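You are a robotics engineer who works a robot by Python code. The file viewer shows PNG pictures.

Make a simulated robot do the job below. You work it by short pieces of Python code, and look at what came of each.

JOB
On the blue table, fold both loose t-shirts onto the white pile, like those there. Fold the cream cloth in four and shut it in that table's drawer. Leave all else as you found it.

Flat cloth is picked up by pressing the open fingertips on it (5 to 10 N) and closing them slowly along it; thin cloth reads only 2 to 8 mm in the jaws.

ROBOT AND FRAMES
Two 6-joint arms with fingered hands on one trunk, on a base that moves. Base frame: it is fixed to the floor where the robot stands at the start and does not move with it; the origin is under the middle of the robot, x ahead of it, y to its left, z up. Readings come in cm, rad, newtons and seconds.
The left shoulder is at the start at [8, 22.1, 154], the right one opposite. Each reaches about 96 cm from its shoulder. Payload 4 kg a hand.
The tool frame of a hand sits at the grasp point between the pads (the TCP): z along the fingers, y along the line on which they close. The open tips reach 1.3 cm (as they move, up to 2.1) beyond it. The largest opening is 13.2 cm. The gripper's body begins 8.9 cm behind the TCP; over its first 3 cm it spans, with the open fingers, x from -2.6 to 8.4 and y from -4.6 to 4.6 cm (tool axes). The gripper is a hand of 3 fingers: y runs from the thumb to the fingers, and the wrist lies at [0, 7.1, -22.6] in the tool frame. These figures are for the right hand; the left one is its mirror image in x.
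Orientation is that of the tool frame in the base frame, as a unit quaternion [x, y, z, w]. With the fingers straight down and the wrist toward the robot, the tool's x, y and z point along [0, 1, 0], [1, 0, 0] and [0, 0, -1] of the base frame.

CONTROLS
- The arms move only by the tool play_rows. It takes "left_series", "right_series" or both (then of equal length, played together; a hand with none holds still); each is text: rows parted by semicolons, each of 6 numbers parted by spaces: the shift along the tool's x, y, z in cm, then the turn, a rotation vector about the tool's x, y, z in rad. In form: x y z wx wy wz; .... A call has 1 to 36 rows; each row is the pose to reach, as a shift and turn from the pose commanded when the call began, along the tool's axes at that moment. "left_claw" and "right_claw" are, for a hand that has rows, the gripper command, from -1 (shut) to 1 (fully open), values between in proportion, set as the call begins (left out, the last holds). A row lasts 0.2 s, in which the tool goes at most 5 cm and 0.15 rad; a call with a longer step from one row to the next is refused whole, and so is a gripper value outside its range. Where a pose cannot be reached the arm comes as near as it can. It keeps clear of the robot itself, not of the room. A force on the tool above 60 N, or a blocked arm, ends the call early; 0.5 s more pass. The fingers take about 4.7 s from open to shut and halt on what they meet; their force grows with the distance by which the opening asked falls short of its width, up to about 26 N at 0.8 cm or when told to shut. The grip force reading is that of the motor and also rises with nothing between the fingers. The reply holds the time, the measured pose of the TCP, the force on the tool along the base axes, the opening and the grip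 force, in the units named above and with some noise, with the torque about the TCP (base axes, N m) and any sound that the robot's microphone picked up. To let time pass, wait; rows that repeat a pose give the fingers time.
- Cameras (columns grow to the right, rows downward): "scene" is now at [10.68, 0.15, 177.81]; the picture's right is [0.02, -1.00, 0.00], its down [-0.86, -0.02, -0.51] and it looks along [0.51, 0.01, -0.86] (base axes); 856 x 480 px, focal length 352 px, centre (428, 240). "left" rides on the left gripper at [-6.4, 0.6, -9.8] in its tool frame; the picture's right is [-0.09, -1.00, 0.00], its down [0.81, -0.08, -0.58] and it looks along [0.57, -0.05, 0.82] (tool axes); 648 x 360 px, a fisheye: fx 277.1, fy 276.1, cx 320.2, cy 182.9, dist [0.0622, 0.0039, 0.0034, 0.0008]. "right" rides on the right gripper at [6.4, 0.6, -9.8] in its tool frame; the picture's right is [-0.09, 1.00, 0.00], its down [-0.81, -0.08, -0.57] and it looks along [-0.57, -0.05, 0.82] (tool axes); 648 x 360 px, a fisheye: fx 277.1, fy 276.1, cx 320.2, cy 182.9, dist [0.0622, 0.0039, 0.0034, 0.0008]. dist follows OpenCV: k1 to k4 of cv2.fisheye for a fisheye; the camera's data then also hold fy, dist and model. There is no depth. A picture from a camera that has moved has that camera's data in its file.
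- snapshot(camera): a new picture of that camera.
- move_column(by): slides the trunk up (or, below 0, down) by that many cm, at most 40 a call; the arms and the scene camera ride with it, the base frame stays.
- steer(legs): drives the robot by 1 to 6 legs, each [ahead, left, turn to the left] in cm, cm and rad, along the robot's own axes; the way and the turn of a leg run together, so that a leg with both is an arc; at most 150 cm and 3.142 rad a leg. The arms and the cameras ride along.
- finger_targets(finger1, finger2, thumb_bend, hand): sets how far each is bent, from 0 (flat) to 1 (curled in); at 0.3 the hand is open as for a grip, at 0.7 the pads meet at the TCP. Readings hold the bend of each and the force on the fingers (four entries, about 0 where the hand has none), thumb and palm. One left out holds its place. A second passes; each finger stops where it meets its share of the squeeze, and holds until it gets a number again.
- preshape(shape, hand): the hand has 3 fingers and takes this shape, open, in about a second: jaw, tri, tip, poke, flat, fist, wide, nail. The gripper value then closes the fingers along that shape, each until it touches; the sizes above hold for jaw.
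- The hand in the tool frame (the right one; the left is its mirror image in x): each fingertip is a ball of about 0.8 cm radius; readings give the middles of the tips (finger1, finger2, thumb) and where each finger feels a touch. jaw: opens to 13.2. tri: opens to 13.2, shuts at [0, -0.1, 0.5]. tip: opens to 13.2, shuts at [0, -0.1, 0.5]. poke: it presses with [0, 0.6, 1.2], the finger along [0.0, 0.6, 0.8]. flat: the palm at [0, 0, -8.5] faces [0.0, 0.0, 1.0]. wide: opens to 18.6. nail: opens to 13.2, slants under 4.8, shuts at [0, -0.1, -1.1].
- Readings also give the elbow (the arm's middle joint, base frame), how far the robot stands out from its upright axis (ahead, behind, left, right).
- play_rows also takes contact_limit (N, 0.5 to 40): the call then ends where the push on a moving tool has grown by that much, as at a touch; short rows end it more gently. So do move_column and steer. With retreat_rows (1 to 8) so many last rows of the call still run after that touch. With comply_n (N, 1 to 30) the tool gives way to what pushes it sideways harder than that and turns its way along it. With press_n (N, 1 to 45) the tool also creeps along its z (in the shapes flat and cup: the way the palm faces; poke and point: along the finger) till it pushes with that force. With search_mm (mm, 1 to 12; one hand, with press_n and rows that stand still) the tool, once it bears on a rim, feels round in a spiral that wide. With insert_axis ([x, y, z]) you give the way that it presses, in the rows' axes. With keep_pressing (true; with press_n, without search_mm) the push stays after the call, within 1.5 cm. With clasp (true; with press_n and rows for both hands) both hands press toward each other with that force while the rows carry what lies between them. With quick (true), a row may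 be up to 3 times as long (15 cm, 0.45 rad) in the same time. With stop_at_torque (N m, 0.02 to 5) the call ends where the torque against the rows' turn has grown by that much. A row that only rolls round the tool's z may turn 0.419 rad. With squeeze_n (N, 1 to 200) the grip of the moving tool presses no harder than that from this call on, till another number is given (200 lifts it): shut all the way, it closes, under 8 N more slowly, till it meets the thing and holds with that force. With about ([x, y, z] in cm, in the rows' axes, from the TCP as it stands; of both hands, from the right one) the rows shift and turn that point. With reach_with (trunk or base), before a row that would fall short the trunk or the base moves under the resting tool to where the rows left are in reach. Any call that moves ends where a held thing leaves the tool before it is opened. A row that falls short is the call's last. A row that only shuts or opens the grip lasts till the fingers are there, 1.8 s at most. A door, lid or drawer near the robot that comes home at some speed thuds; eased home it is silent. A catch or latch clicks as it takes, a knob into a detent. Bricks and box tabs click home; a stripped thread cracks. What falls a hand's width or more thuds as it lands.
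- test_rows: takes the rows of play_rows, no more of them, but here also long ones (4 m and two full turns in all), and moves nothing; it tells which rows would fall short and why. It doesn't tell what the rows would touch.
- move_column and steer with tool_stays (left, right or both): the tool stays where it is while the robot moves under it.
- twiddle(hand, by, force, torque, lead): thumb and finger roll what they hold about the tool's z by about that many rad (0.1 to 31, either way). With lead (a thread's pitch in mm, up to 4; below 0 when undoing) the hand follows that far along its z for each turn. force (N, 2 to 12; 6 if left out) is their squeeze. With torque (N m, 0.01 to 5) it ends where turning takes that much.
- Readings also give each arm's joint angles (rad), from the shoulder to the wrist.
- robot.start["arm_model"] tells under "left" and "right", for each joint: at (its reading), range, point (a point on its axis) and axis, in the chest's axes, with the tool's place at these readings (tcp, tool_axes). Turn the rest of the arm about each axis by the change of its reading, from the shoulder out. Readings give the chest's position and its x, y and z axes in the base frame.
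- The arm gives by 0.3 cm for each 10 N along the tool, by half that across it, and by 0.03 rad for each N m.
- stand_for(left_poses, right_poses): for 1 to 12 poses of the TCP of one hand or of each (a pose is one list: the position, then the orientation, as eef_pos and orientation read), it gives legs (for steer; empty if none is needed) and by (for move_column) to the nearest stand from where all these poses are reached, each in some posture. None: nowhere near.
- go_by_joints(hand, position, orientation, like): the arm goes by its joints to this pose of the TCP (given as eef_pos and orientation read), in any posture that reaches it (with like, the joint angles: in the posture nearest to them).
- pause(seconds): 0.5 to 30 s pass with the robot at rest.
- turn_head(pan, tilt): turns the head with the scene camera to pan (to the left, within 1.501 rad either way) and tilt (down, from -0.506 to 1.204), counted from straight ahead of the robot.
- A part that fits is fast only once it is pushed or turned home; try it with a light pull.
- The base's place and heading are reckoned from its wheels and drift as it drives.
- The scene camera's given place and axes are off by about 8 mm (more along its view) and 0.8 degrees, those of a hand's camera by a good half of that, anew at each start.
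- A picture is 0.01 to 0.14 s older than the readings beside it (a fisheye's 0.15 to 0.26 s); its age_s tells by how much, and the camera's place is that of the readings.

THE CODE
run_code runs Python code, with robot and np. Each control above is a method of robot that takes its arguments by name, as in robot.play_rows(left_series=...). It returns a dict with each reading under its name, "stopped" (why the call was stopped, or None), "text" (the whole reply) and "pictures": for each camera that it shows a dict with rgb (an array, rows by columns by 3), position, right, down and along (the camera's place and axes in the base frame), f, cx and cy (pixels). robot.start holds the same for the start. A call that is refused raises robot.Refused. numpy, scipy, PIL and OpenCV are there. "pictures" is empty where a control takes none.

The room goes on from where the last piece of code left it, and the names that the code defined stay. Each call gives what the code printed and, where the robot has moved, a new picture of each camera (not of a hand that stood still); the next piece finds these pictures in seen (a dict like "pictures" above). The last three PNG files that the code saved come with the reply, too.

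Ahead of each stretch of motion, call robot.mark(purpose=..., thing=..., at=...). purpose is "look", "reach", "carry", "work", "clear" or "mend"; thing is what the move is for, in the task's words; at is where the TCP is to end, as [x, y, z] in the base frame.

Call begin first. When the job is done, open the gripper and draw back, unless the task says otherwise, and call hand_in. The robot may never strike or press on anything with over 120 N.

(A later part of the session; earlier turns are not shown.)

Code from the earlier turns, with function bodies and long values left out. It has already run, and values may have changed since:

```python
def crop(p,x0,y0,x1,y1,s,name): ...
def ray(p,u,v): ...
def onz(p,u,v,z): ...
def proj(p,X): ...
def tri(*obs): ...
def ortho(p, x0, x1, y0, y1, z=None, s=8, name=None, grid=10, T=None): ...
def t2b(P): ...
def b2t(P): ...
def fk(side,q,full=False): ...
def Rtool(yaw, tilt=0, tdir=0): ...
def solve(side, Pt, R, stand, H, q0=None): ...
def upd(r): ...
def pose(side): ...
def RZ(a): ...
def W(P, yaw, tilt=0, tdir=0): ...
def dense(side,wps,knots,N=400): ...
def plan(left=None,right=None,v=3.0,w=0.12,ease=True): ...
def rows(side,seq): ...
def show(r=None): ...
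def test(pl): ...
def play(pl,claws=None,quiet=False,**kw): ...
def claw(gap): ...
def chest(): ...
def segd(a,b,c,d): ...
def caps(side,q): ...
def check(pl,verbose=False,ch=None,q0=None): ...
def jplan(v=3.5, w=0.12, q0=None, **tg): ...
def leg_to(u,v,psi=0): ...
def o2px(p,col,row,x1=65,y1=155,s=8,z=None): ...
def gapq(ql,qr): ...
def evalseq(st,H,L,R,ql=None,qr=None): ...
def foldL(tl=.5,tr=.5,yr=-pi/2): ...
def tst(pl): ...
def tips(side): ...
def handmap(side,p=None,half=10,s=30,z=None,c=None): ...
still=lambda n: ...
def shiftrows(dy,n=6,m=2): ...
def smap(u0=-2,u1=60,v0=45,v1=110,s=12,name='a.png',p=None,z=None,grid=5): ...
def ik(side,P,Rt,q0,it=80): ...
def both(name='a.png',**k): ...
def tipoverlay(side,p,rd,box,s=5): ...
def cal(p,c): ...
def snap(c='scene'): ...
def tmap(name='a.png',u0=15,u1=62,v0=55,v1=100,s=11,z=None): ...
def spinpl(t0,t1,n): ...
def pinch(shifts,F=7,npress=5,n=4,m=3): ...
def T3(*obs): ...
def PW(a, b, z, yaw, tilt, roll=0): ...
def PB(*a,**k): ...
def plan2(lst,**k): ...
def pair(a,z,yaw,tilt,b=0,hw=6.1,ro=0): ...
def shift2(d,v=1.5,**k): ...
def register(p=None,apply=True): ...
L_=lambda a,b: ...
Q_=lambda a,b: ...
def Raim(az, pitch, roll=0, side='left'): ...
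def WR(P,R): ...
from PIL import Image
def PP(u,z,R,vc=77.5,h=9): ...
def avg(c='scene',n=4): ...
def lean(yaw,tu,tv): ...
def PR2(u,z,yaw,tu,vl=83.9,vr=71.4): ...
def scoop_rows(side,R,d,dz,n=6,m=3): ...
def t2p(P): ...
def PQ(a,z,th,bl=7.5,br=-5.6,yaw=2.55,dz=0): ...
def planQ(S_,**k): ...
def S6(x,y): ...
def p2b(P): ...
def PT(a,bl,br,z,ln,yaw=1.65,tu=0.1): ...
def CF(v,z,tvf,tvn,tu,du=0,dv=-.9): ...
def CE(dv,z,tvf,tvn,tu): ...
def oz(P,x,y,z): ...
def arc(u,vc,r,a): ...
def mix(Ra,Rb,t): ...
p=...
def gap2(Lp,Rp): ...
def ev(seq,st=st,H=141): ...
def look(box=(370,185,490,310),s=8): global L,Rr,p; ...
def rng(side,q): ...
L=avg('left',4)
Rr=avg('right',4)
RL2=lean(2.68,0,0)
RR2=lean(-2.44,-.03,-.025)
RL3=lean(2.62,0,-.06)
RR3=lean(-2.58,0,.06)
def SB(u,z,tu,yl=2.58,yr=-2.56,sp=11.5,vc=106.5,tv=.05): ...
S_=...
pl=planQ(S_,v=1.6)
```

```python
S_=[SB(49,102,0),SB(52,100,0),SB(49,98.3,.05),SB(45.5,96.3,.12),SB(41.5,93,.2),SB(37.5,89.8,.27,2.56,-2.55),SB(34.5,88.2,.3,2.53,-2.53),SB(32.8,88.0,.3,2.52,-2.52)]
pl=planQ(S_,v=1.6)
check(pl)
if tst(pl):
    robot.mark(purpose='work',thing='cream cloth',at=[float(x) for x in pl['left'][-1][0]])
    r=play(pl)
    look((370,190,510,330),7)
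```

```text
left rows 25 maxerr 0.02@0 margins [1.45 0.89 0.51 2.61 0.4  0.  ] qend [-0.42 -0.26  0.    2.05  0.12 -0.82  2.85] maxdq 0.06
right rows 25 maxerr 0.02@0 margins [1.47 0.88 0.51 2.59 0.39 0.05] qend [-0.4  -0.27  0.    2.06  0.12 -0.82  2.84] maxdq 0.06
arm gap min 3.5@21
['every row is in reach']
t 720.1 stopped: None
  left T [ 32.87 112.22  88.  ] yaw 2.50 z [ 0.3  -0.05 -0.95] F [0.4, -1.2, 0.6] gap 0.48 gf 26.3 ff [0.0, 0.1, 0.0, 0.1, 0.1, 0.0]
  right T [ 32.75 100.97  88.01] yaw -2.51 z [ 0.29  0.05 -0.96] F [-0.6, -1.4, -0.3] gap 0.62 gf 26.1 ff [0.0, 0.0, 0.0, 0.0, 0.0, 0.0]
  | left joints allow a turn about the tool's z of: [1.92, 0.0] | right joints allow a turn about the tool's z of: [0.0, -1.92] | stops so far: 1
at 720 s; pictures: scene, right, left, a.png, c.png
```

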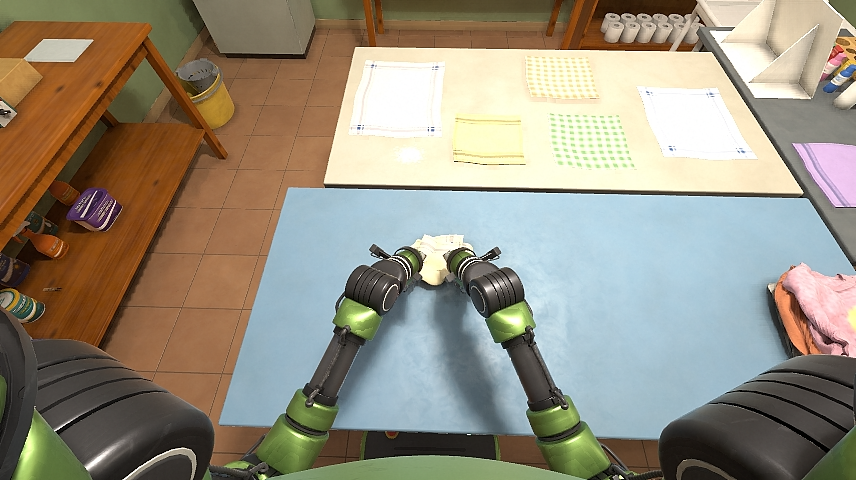

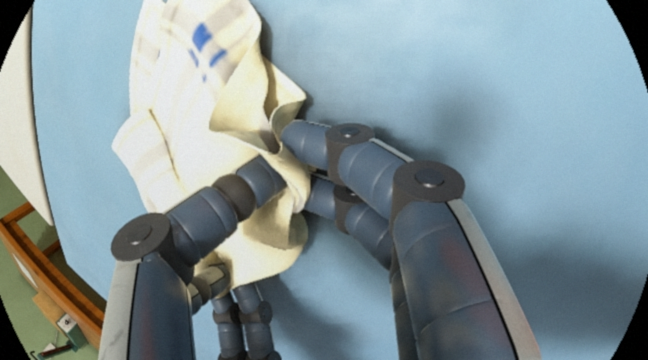

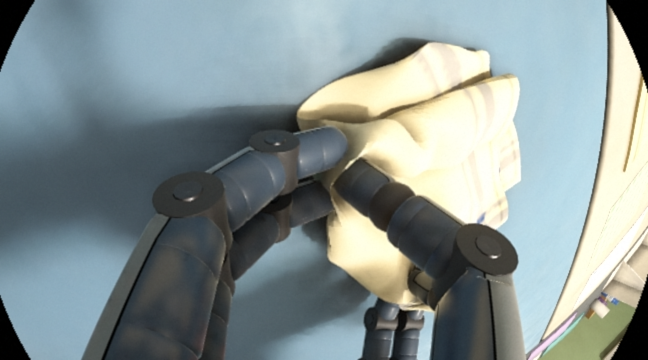

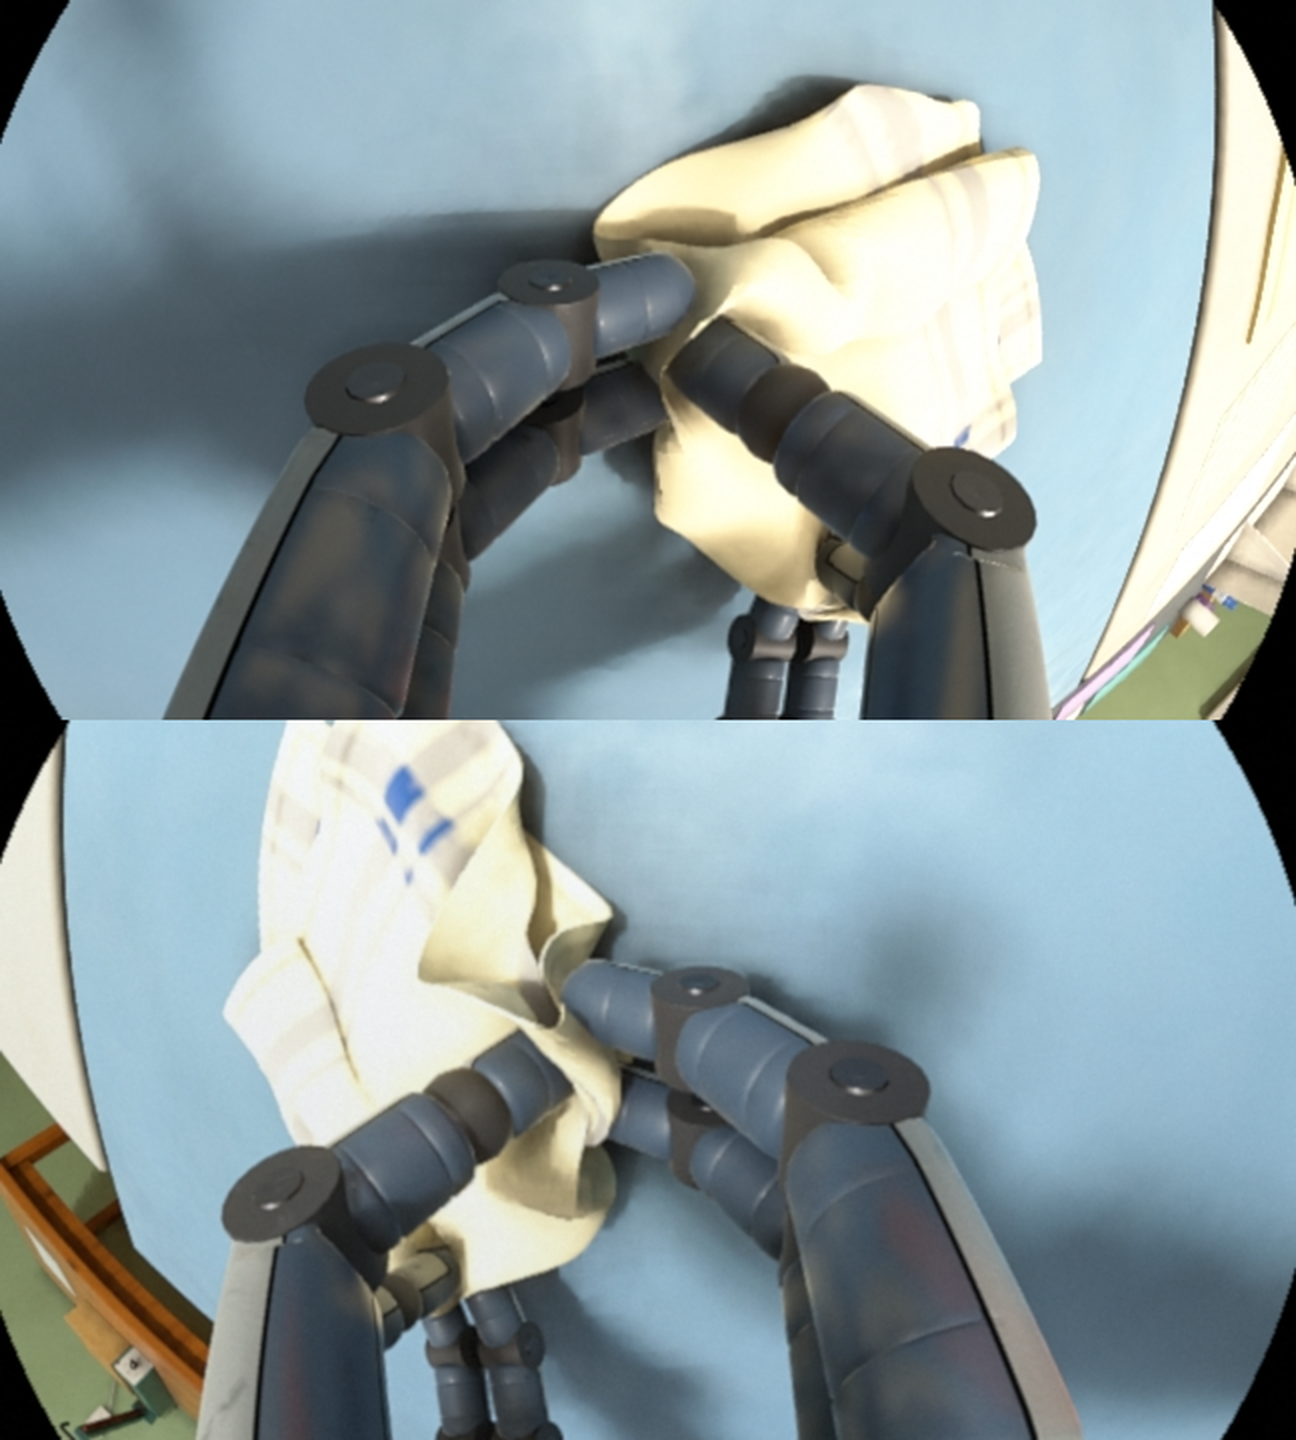

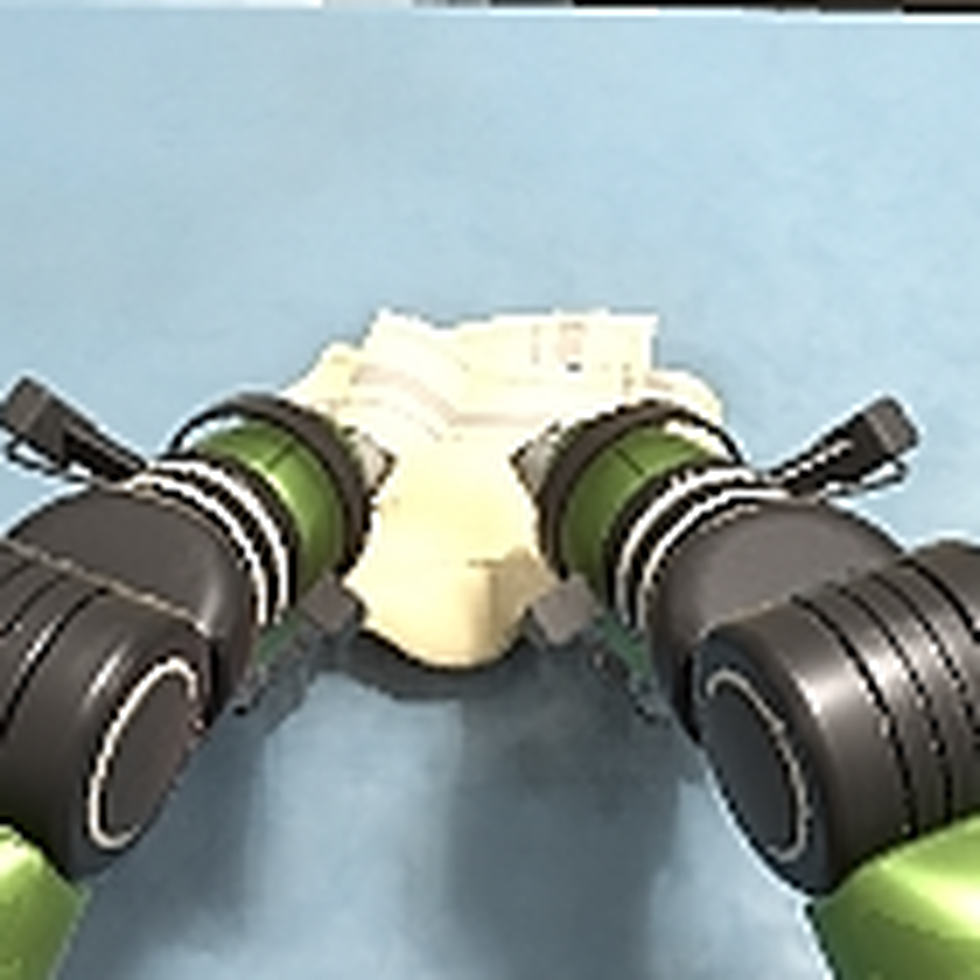

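```python
robot.mark(purpose='clear',thing='cream cloth',at=[float(x) for x in t2b(np.array([33,118,97]))])
n=7
S_=[SB(32.8-.6*(i+1)/n,88.0+.8*(i+1)/n,.3,2.52,-2.52,sp=11.5+.6*(i+1)/n) for i in range(n)]
r=play({'left':[s[0] for s in S_],'right':[s[1] for s in S_]},claws=dict(left=claw(4.5),right=claw(4.5)),quiet=True)
pl=planQ([SB(32,92.5,.25,2.5,-2.5,sp=12.5),SB(36,96,.1,2.45,-2.45,sp=19)],v=2.5)
check(pl);r=play(pl)
look((370,190,510,330),7)
def tri3(u0,u1,v0,v1,z=86.2,s=22):
    Image.fromarray(np.hstack([ortho(P_,u0,u1,v0,v1,s=s,T=t2b,z=z,grid=2) for P_ in(L,Rr,p)])).save('b.png')
tri3(25,51,93,120)
```

```text
left rows 7 maxerr 0.01@6 margins [1.46 0.88 0.38 2.53 0.64 0.17] qend [-0.21 -0.02  0.    2.13  0.33 -1.36  2.71] maxdq 0.13
right rows 7 maxerr 0.01@6 margins [1.47 0.88 0.37 2.53 0.64 0.17] qend [-0.2  -0.03  0.    2.13  0.34 -1.37  2.7 ] maxdq 0.13
arm gap min 4.2@0
t 723.8 stopped: None
  left T [ 35.97 116.04  96.03] yaw 2.45 z [ 0.09 -0.05 -0.99] F [0.1, -0.4, 0.7] gap 4.53 gf 0.1 ff [0.0, 0.0, 0.1, 0.0, 0.0, 0.1]
  right T [36.01 96.99 96.01] yaw -2.45 z [ 0.1   0.06 -0.99] F [0.1, 0.2, -1.3] gap 4.53 gf 0.1 ff [0.0, 0.0, 0.0, 0.0, 0.1, 0.0]
  | left joints allow a turn about the tool's z of: [1.222, -0.175] | right joints allow a turn about the tool's z of: [0.175, -1.047] | stops so far: 1
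at 724 s; pictures: scene, right, left, a.png, c.png, b.png
```

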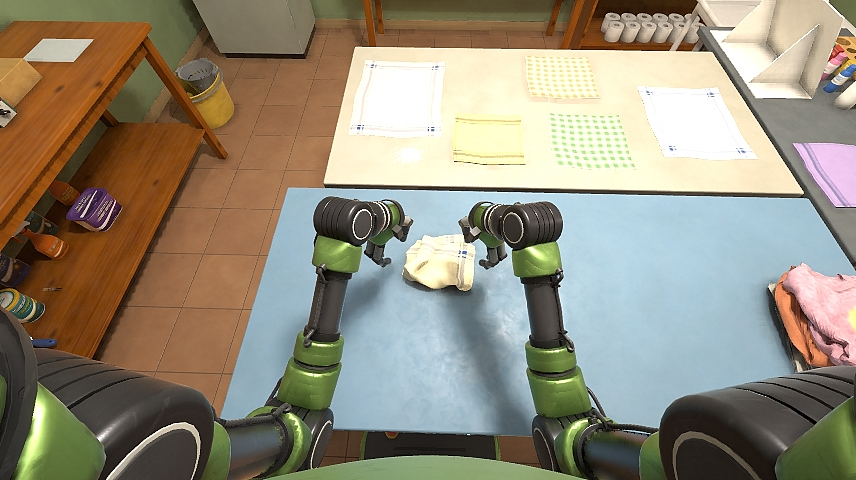

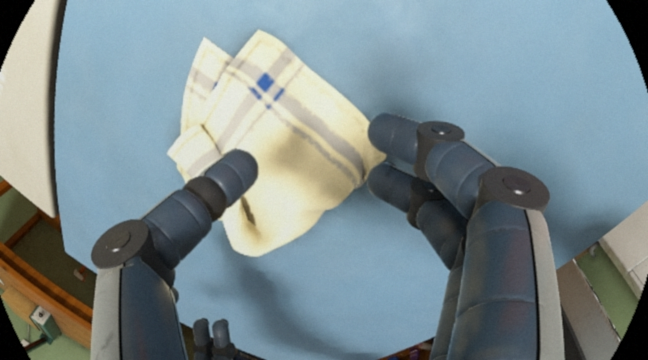

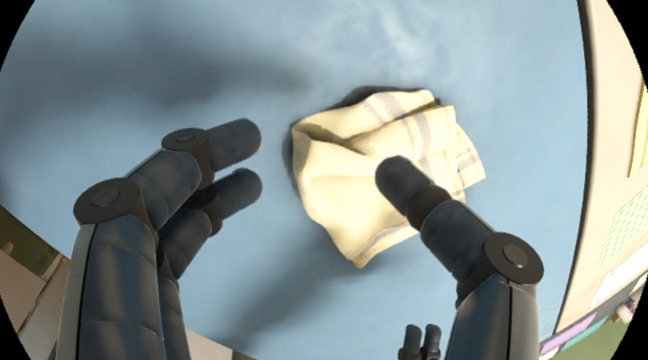

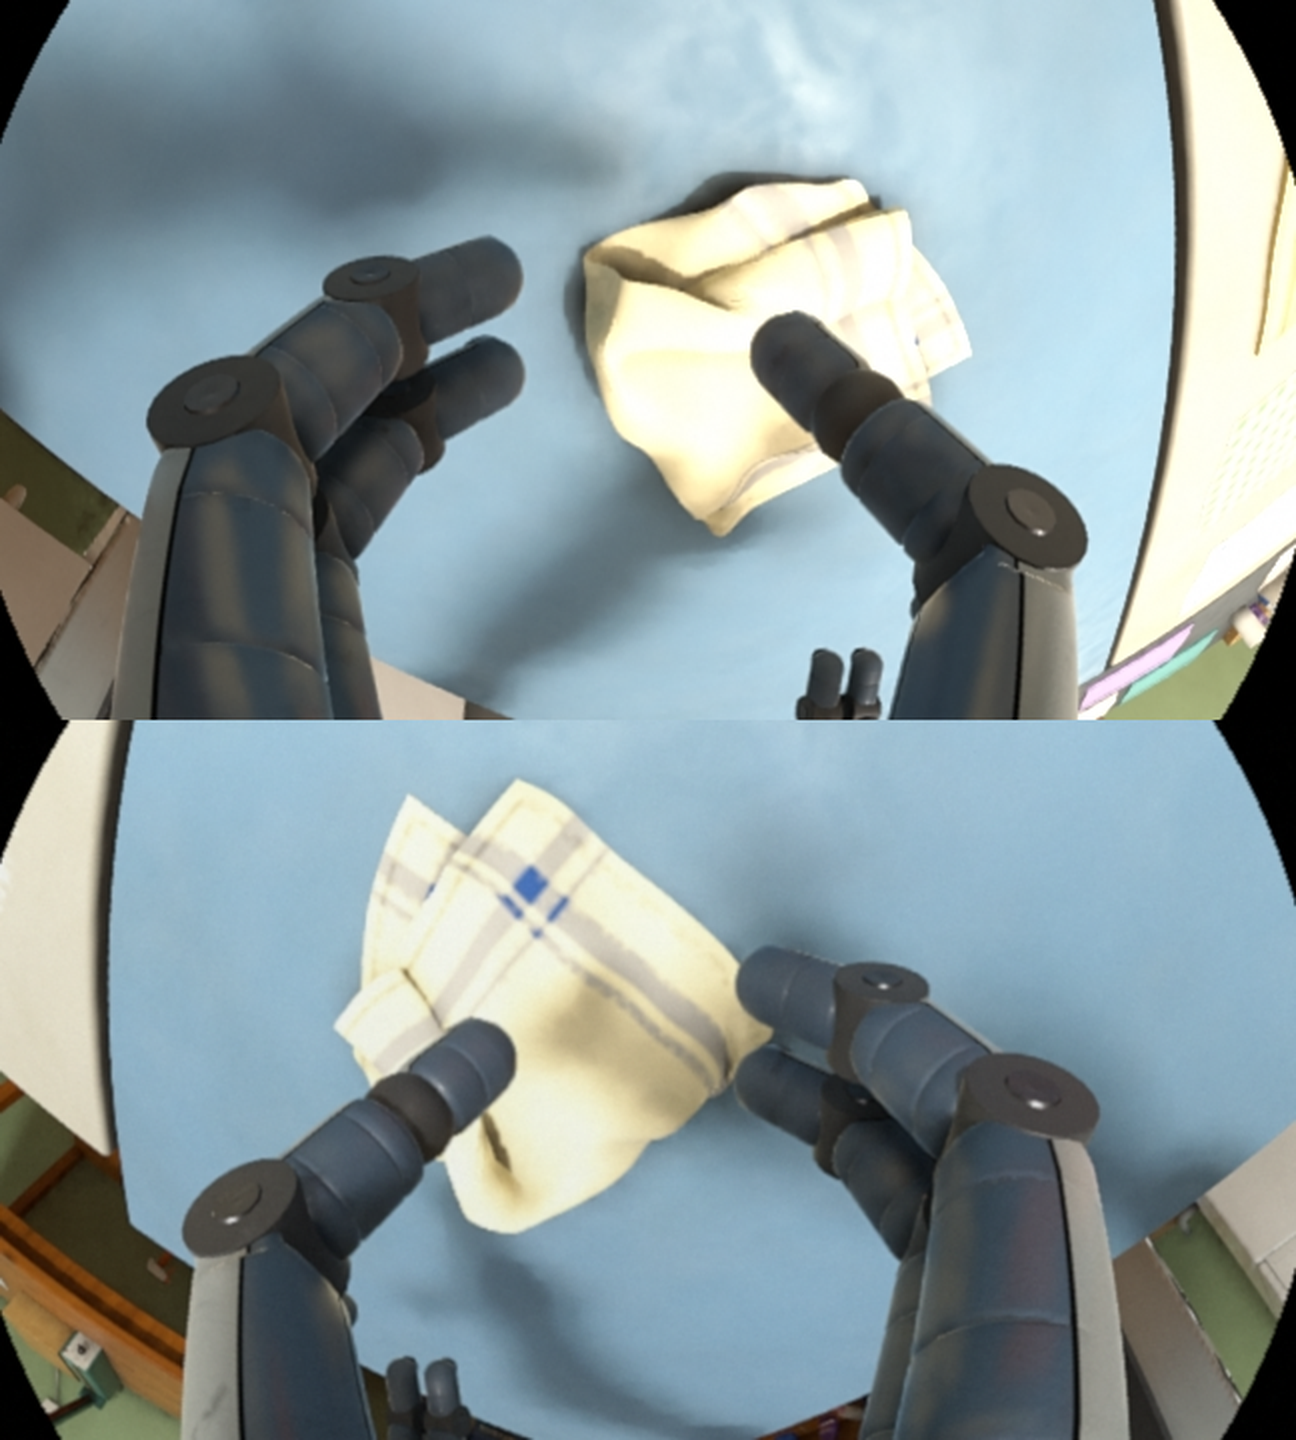

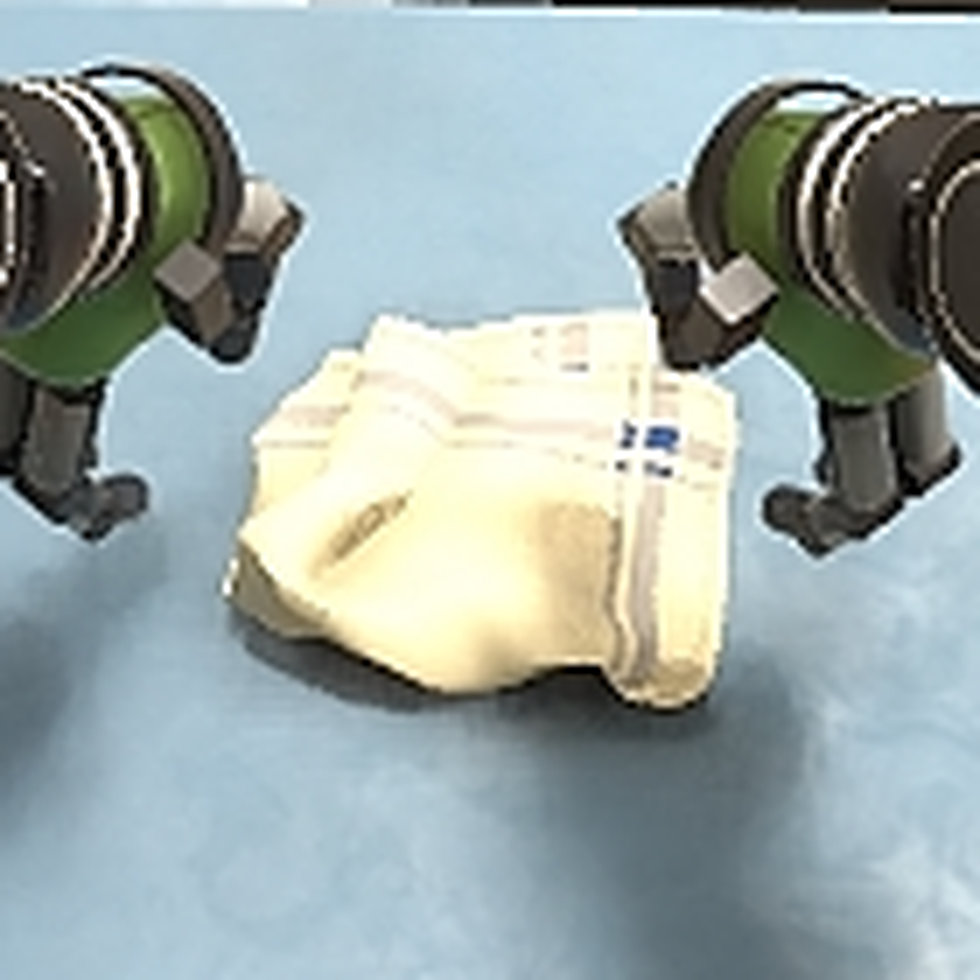

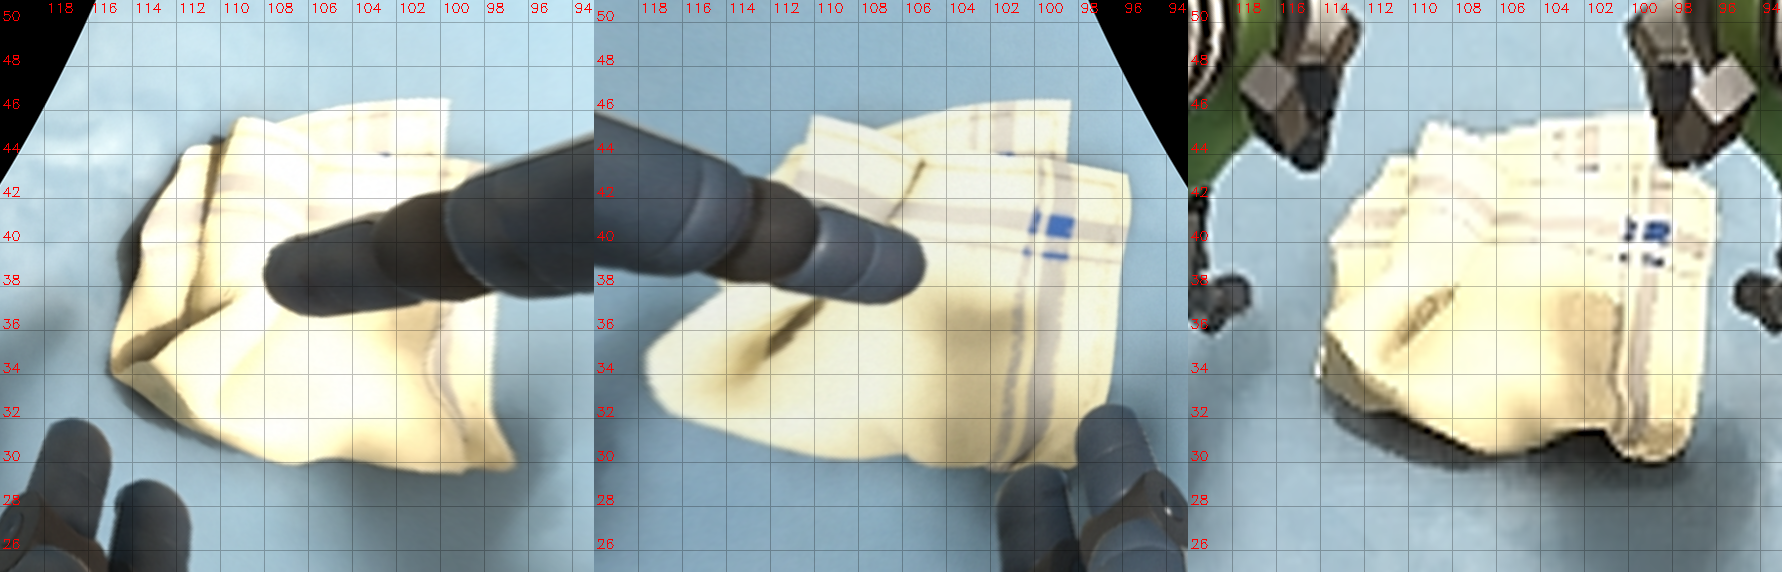

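```python
L=avg('left',6);Rr=avg('right',6);p=avg('scene',6)
def enh(a,g=2.2):
    a=np.clip(a.astype(float)/255,0,1)**g;return (a*255).astype(np.uint8)
Image.fromarray(enh(L['rgb'][75:280,275:500])).resize((1350,1230),Image.LANCZOS).save('a.png')
Image.fromarray(enh(Rr['rgb'][20:270,155:400])).resize((1225,1250),Image.LANCZOS).save('b.png')
Image.fromarray(enh(p['rgb'][228:298,396:484],3)).resize((1232,980),Image.LANCZOS).save('c.png')
```

```text
at 724 s; pictures: a.png, b.png, c.png
```

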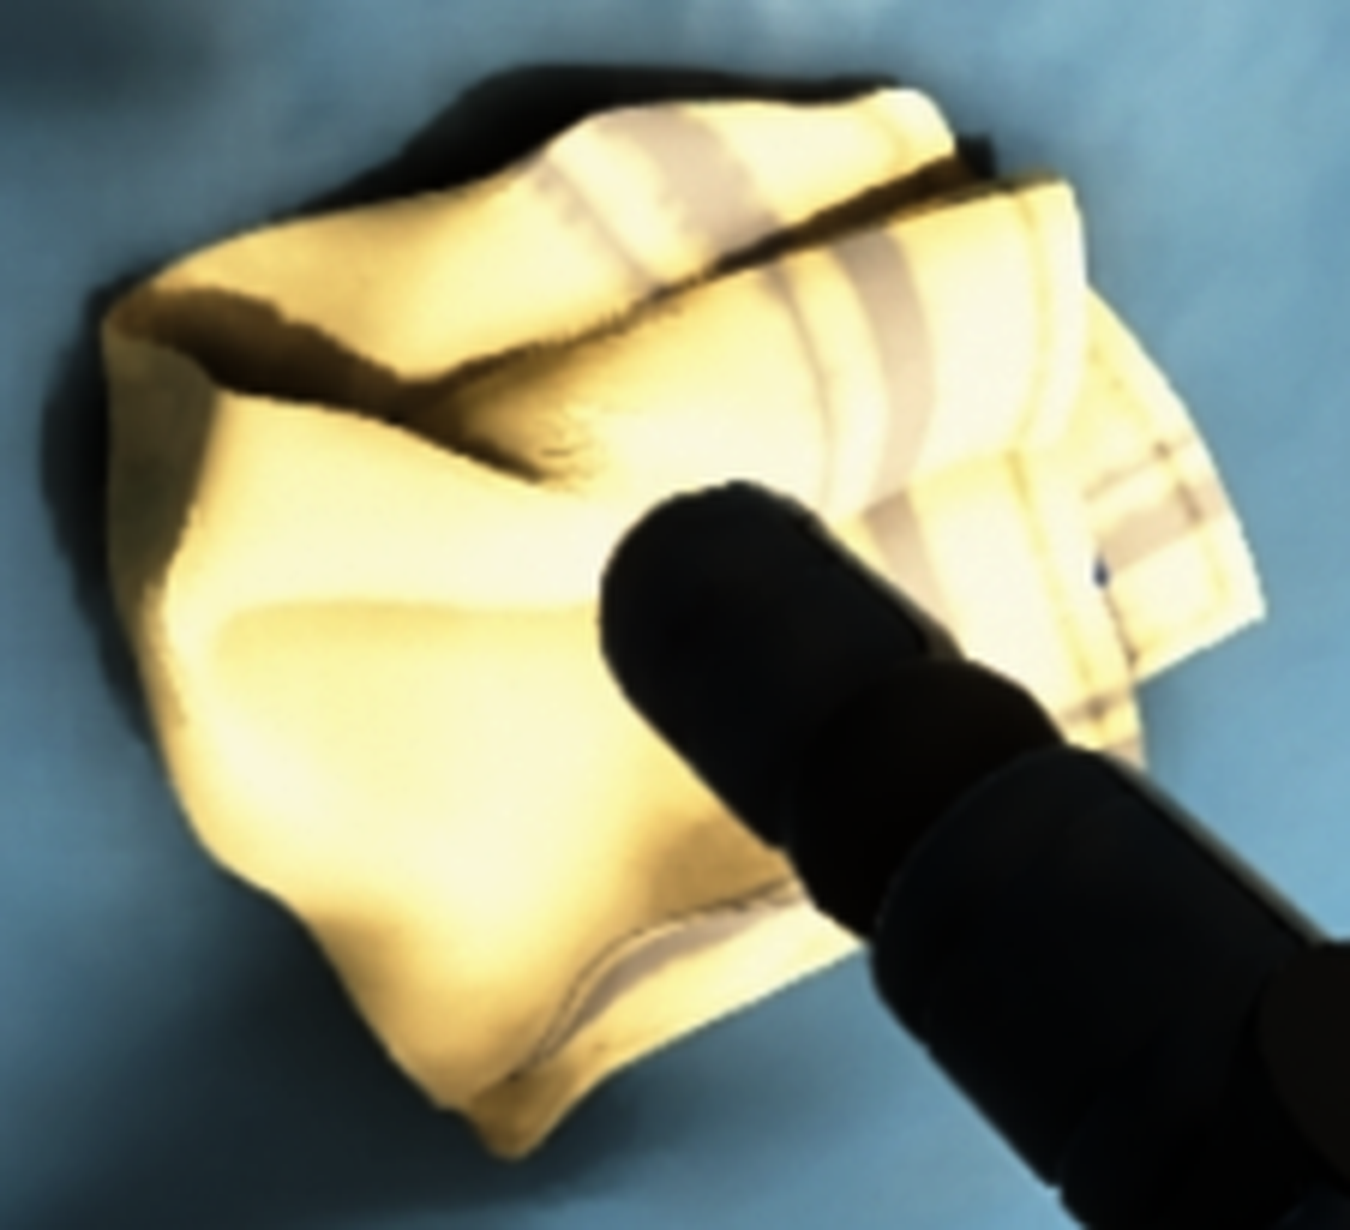

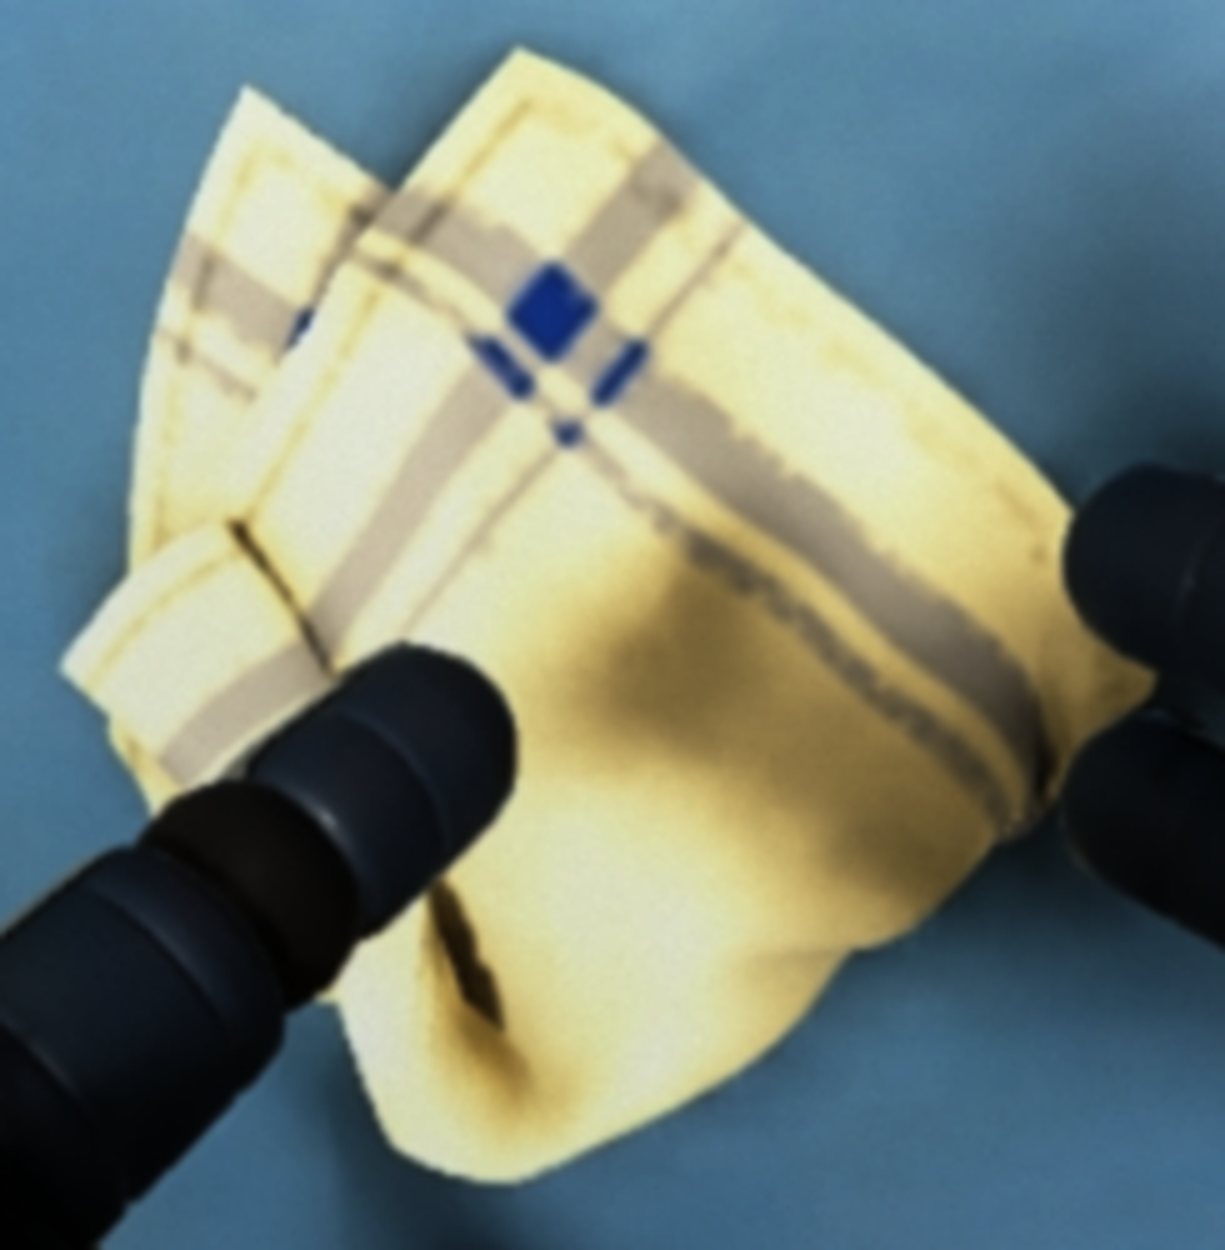

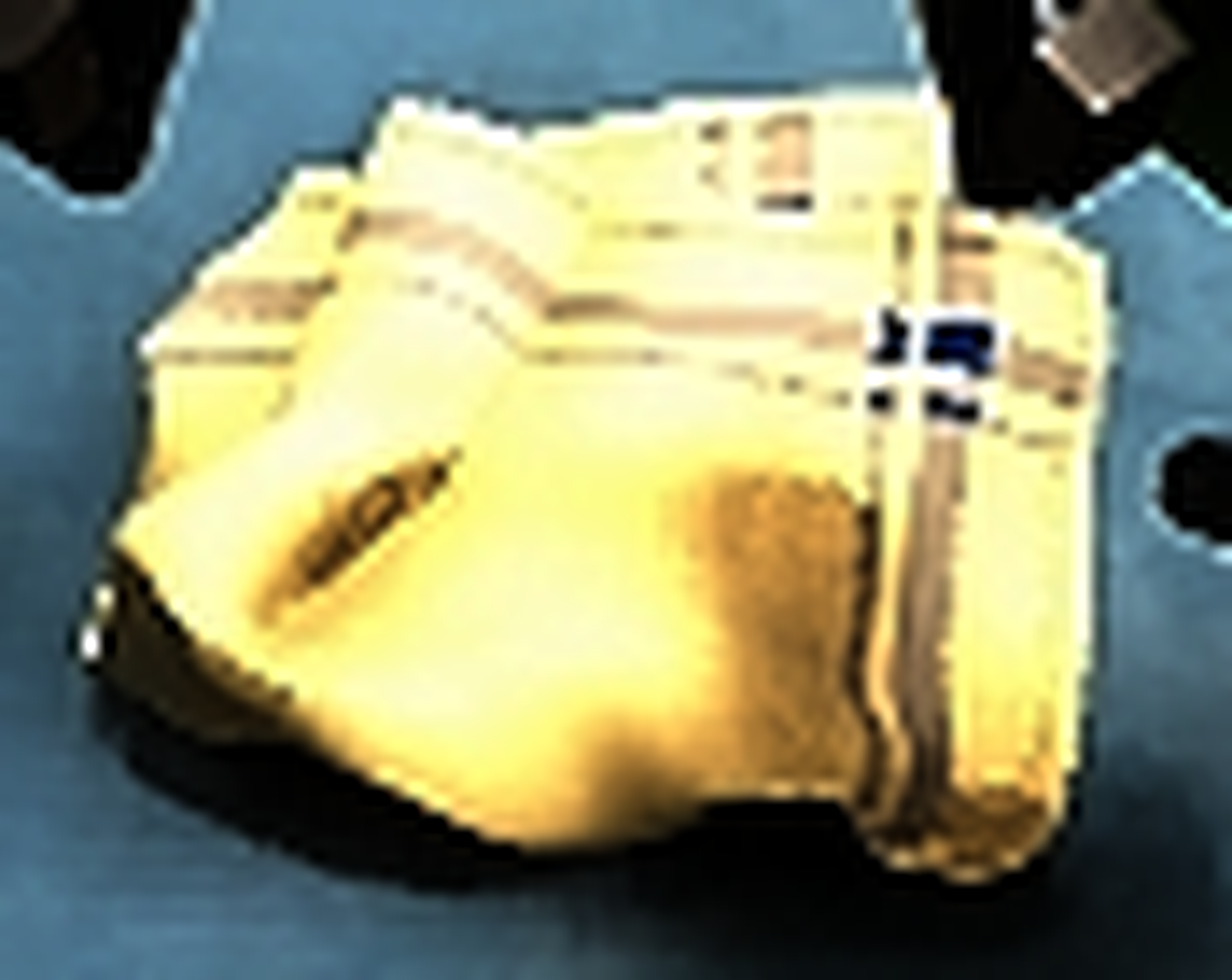

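```python
fl=lambda x,y:(L,275+x/6,75+y/6)
fr=lambda x,y:(Rr,155+x/5,20+y/5)
fs=lambda x,y:(p,396+x/14,228+y/14)
def T3(*o):
    X,e=tri(*o);return np.round(b2t(X),1).tolist(),np.round(e,2).tolist()
print('low corner LR',T3(fl(1265,612),fr(246,87)),'RS',T3(fr(246,87),fs(940,85)),'LS',T3(fl(1265,612),fs(940,85)))
print('top corner RS',T3(fr(518,47),fs(1108,262)))
print('blue RS',T3(fr(552,312),fs(960,345)))
print('roll corner LR',T3(fl(1070,182),fr(60,668)),'RS',T3(fr(60,668),fs(400,95)),'LS',T3(fl(1070,182),fs(400,95)))
print('roll thick left LR',T3(fl(860,240),fr(165,765)))
print('crease far LR',T3(fl(1015,452),fr(238,525)))
print('crease thick LR',T3(fl(885,500),fr(318,640)))
print('thick at right edge RS',T3(fr(680,160),fs(1095,385)))
print('near right corner LR',T3(fl(515,1158),fr(1160,682)))
print('near left LS',T3(fl(220,392),fs(118,540)),T3(fl(105,320),fs(88,620)))
print('lower left bulge LS',T3(fl(590,118),fs(145,350)))
print('lower left far LS',T3(fl(900,90),fs(310,172)))
```

```text
low corner LR ([46.8, 98.7, 85.4], [0.06, 0.06]) RS ([46.7, 98.7, 85.0], [0.15, 0.15]) LS ([46.7, 98.6, 85.2], [0.22, 0.22])
top corner RS ([43.1, 95.8, 85.0], [0.31, 0.31])
blue RS ([40.5, 98.7, 86.2], [0.19, 0.19])
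roll corner LR ([45.5, 109.4, 86.8], [0.02, 0.02]) RS ([45.0, 108.9, 87.2], [0.25, 0.25]) LS ([45.7, 108.8, 85.8], [0.12, 0.12])
roll thick left LR ([42.7, 110.2, 86.7], [0.16, 0.16])
crease far LR ([43.6, 105.2, 85.9], [0.04, 0.04])
crease thick LR ([41.4, 106.1, 86.3], [0.0, 0.0])
thick at right edge RS ([40.3, 96.1, 85.0], [0.1, 0.1])
near right corner LR ([30.2, 97.8, 87.2], [0.08, 0.08])
near left LS ([35.0, 113.6, 87.9], [0.23, 0.23]) ([34.2, 114.4, 86.2], [0.45, 0.45])
lower left bulge LS ([40.3, 113.3, 85.5], [0.13, 0.13])
lower left far LS ([44.6, 110.6, 84.5], [0.08, 0.08])
at 724 s; pictures: none, as the robot has not moved
```

```python
RLo=lean(1.38,.03,0)
RRw=lean(-2.2,0,.1)
Lw=[WR((39,113,94),lean(1.9,.05,0)),WR((42.0,107.6,91),RLo),WR((42.0,107.6,88.6),RLo)]
Rw=[WR((36,91,96),lean(-2.35,.05,.08)),WR((36,87,95),RRw),WR((36,86,94),RRw)]
pl=plan(left=Lw,right=Rw,v=2.5,w=.13)
check(pl)
if tst(pl):
    robot.mark(purpose='mend',thing='cream cloth',at=[float(x) for x in t2b(np.array([42,107.6,87.05]))])
    r=play(pl,claws=dict(left=claw(6)));print(b2t(tips('left')))
    look((370,190,510,330),7)
```

```text
left rows 12 maxerr 0.01@11 margins [1.57 1.15 0.46 2.17 0.29 0.34] qend [-0.29  0.33  0.    1.48  0.69 -1.67  1.78] maxdq 0.10
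right rows 12 maxerr 0.02@0 margins [1.69 1.13 0.43 2.15 0.35 0.33] qend [ 0.18  0.04  0.    2.    0.71 -1.65  2.25] maxdq 0.05
arm gap min 11.6@0
['every row is in reach']
t 727.0 stopped: None
  left T [ 42.03 107.54  88.58] yaw 1.38 z [ 0.03  0.   -1.  ] F [0.1, -0.4, 0.6] gap 5.94 gf 0.1 ff [0.0, 0.1, 0.0, 0.0, 0.0, 0.1]
  right T [35.97 85.94 94.02] yaw -2.20 z [ 0.01  0.1  -1.  ] F [0.1, 0.6, -1.1] gap 4.53 gf 0.1 ff [0.0, 0.1, 0.0, 0.0, 0.1, 0.1]
  | left joints allow a turn about the tool's z of: [0.524, -1.222] | right joints allow a turn about the tool's z of: [0.698, -0.524] | stops so far: 1
[[ 43.93 111.07  88.15]
 [ 41.58 111.55  88.05]
 [ 41.33 103.64  88.2 ]]
at 727 s; pictures: scene, right, left, a.png, c.png
```

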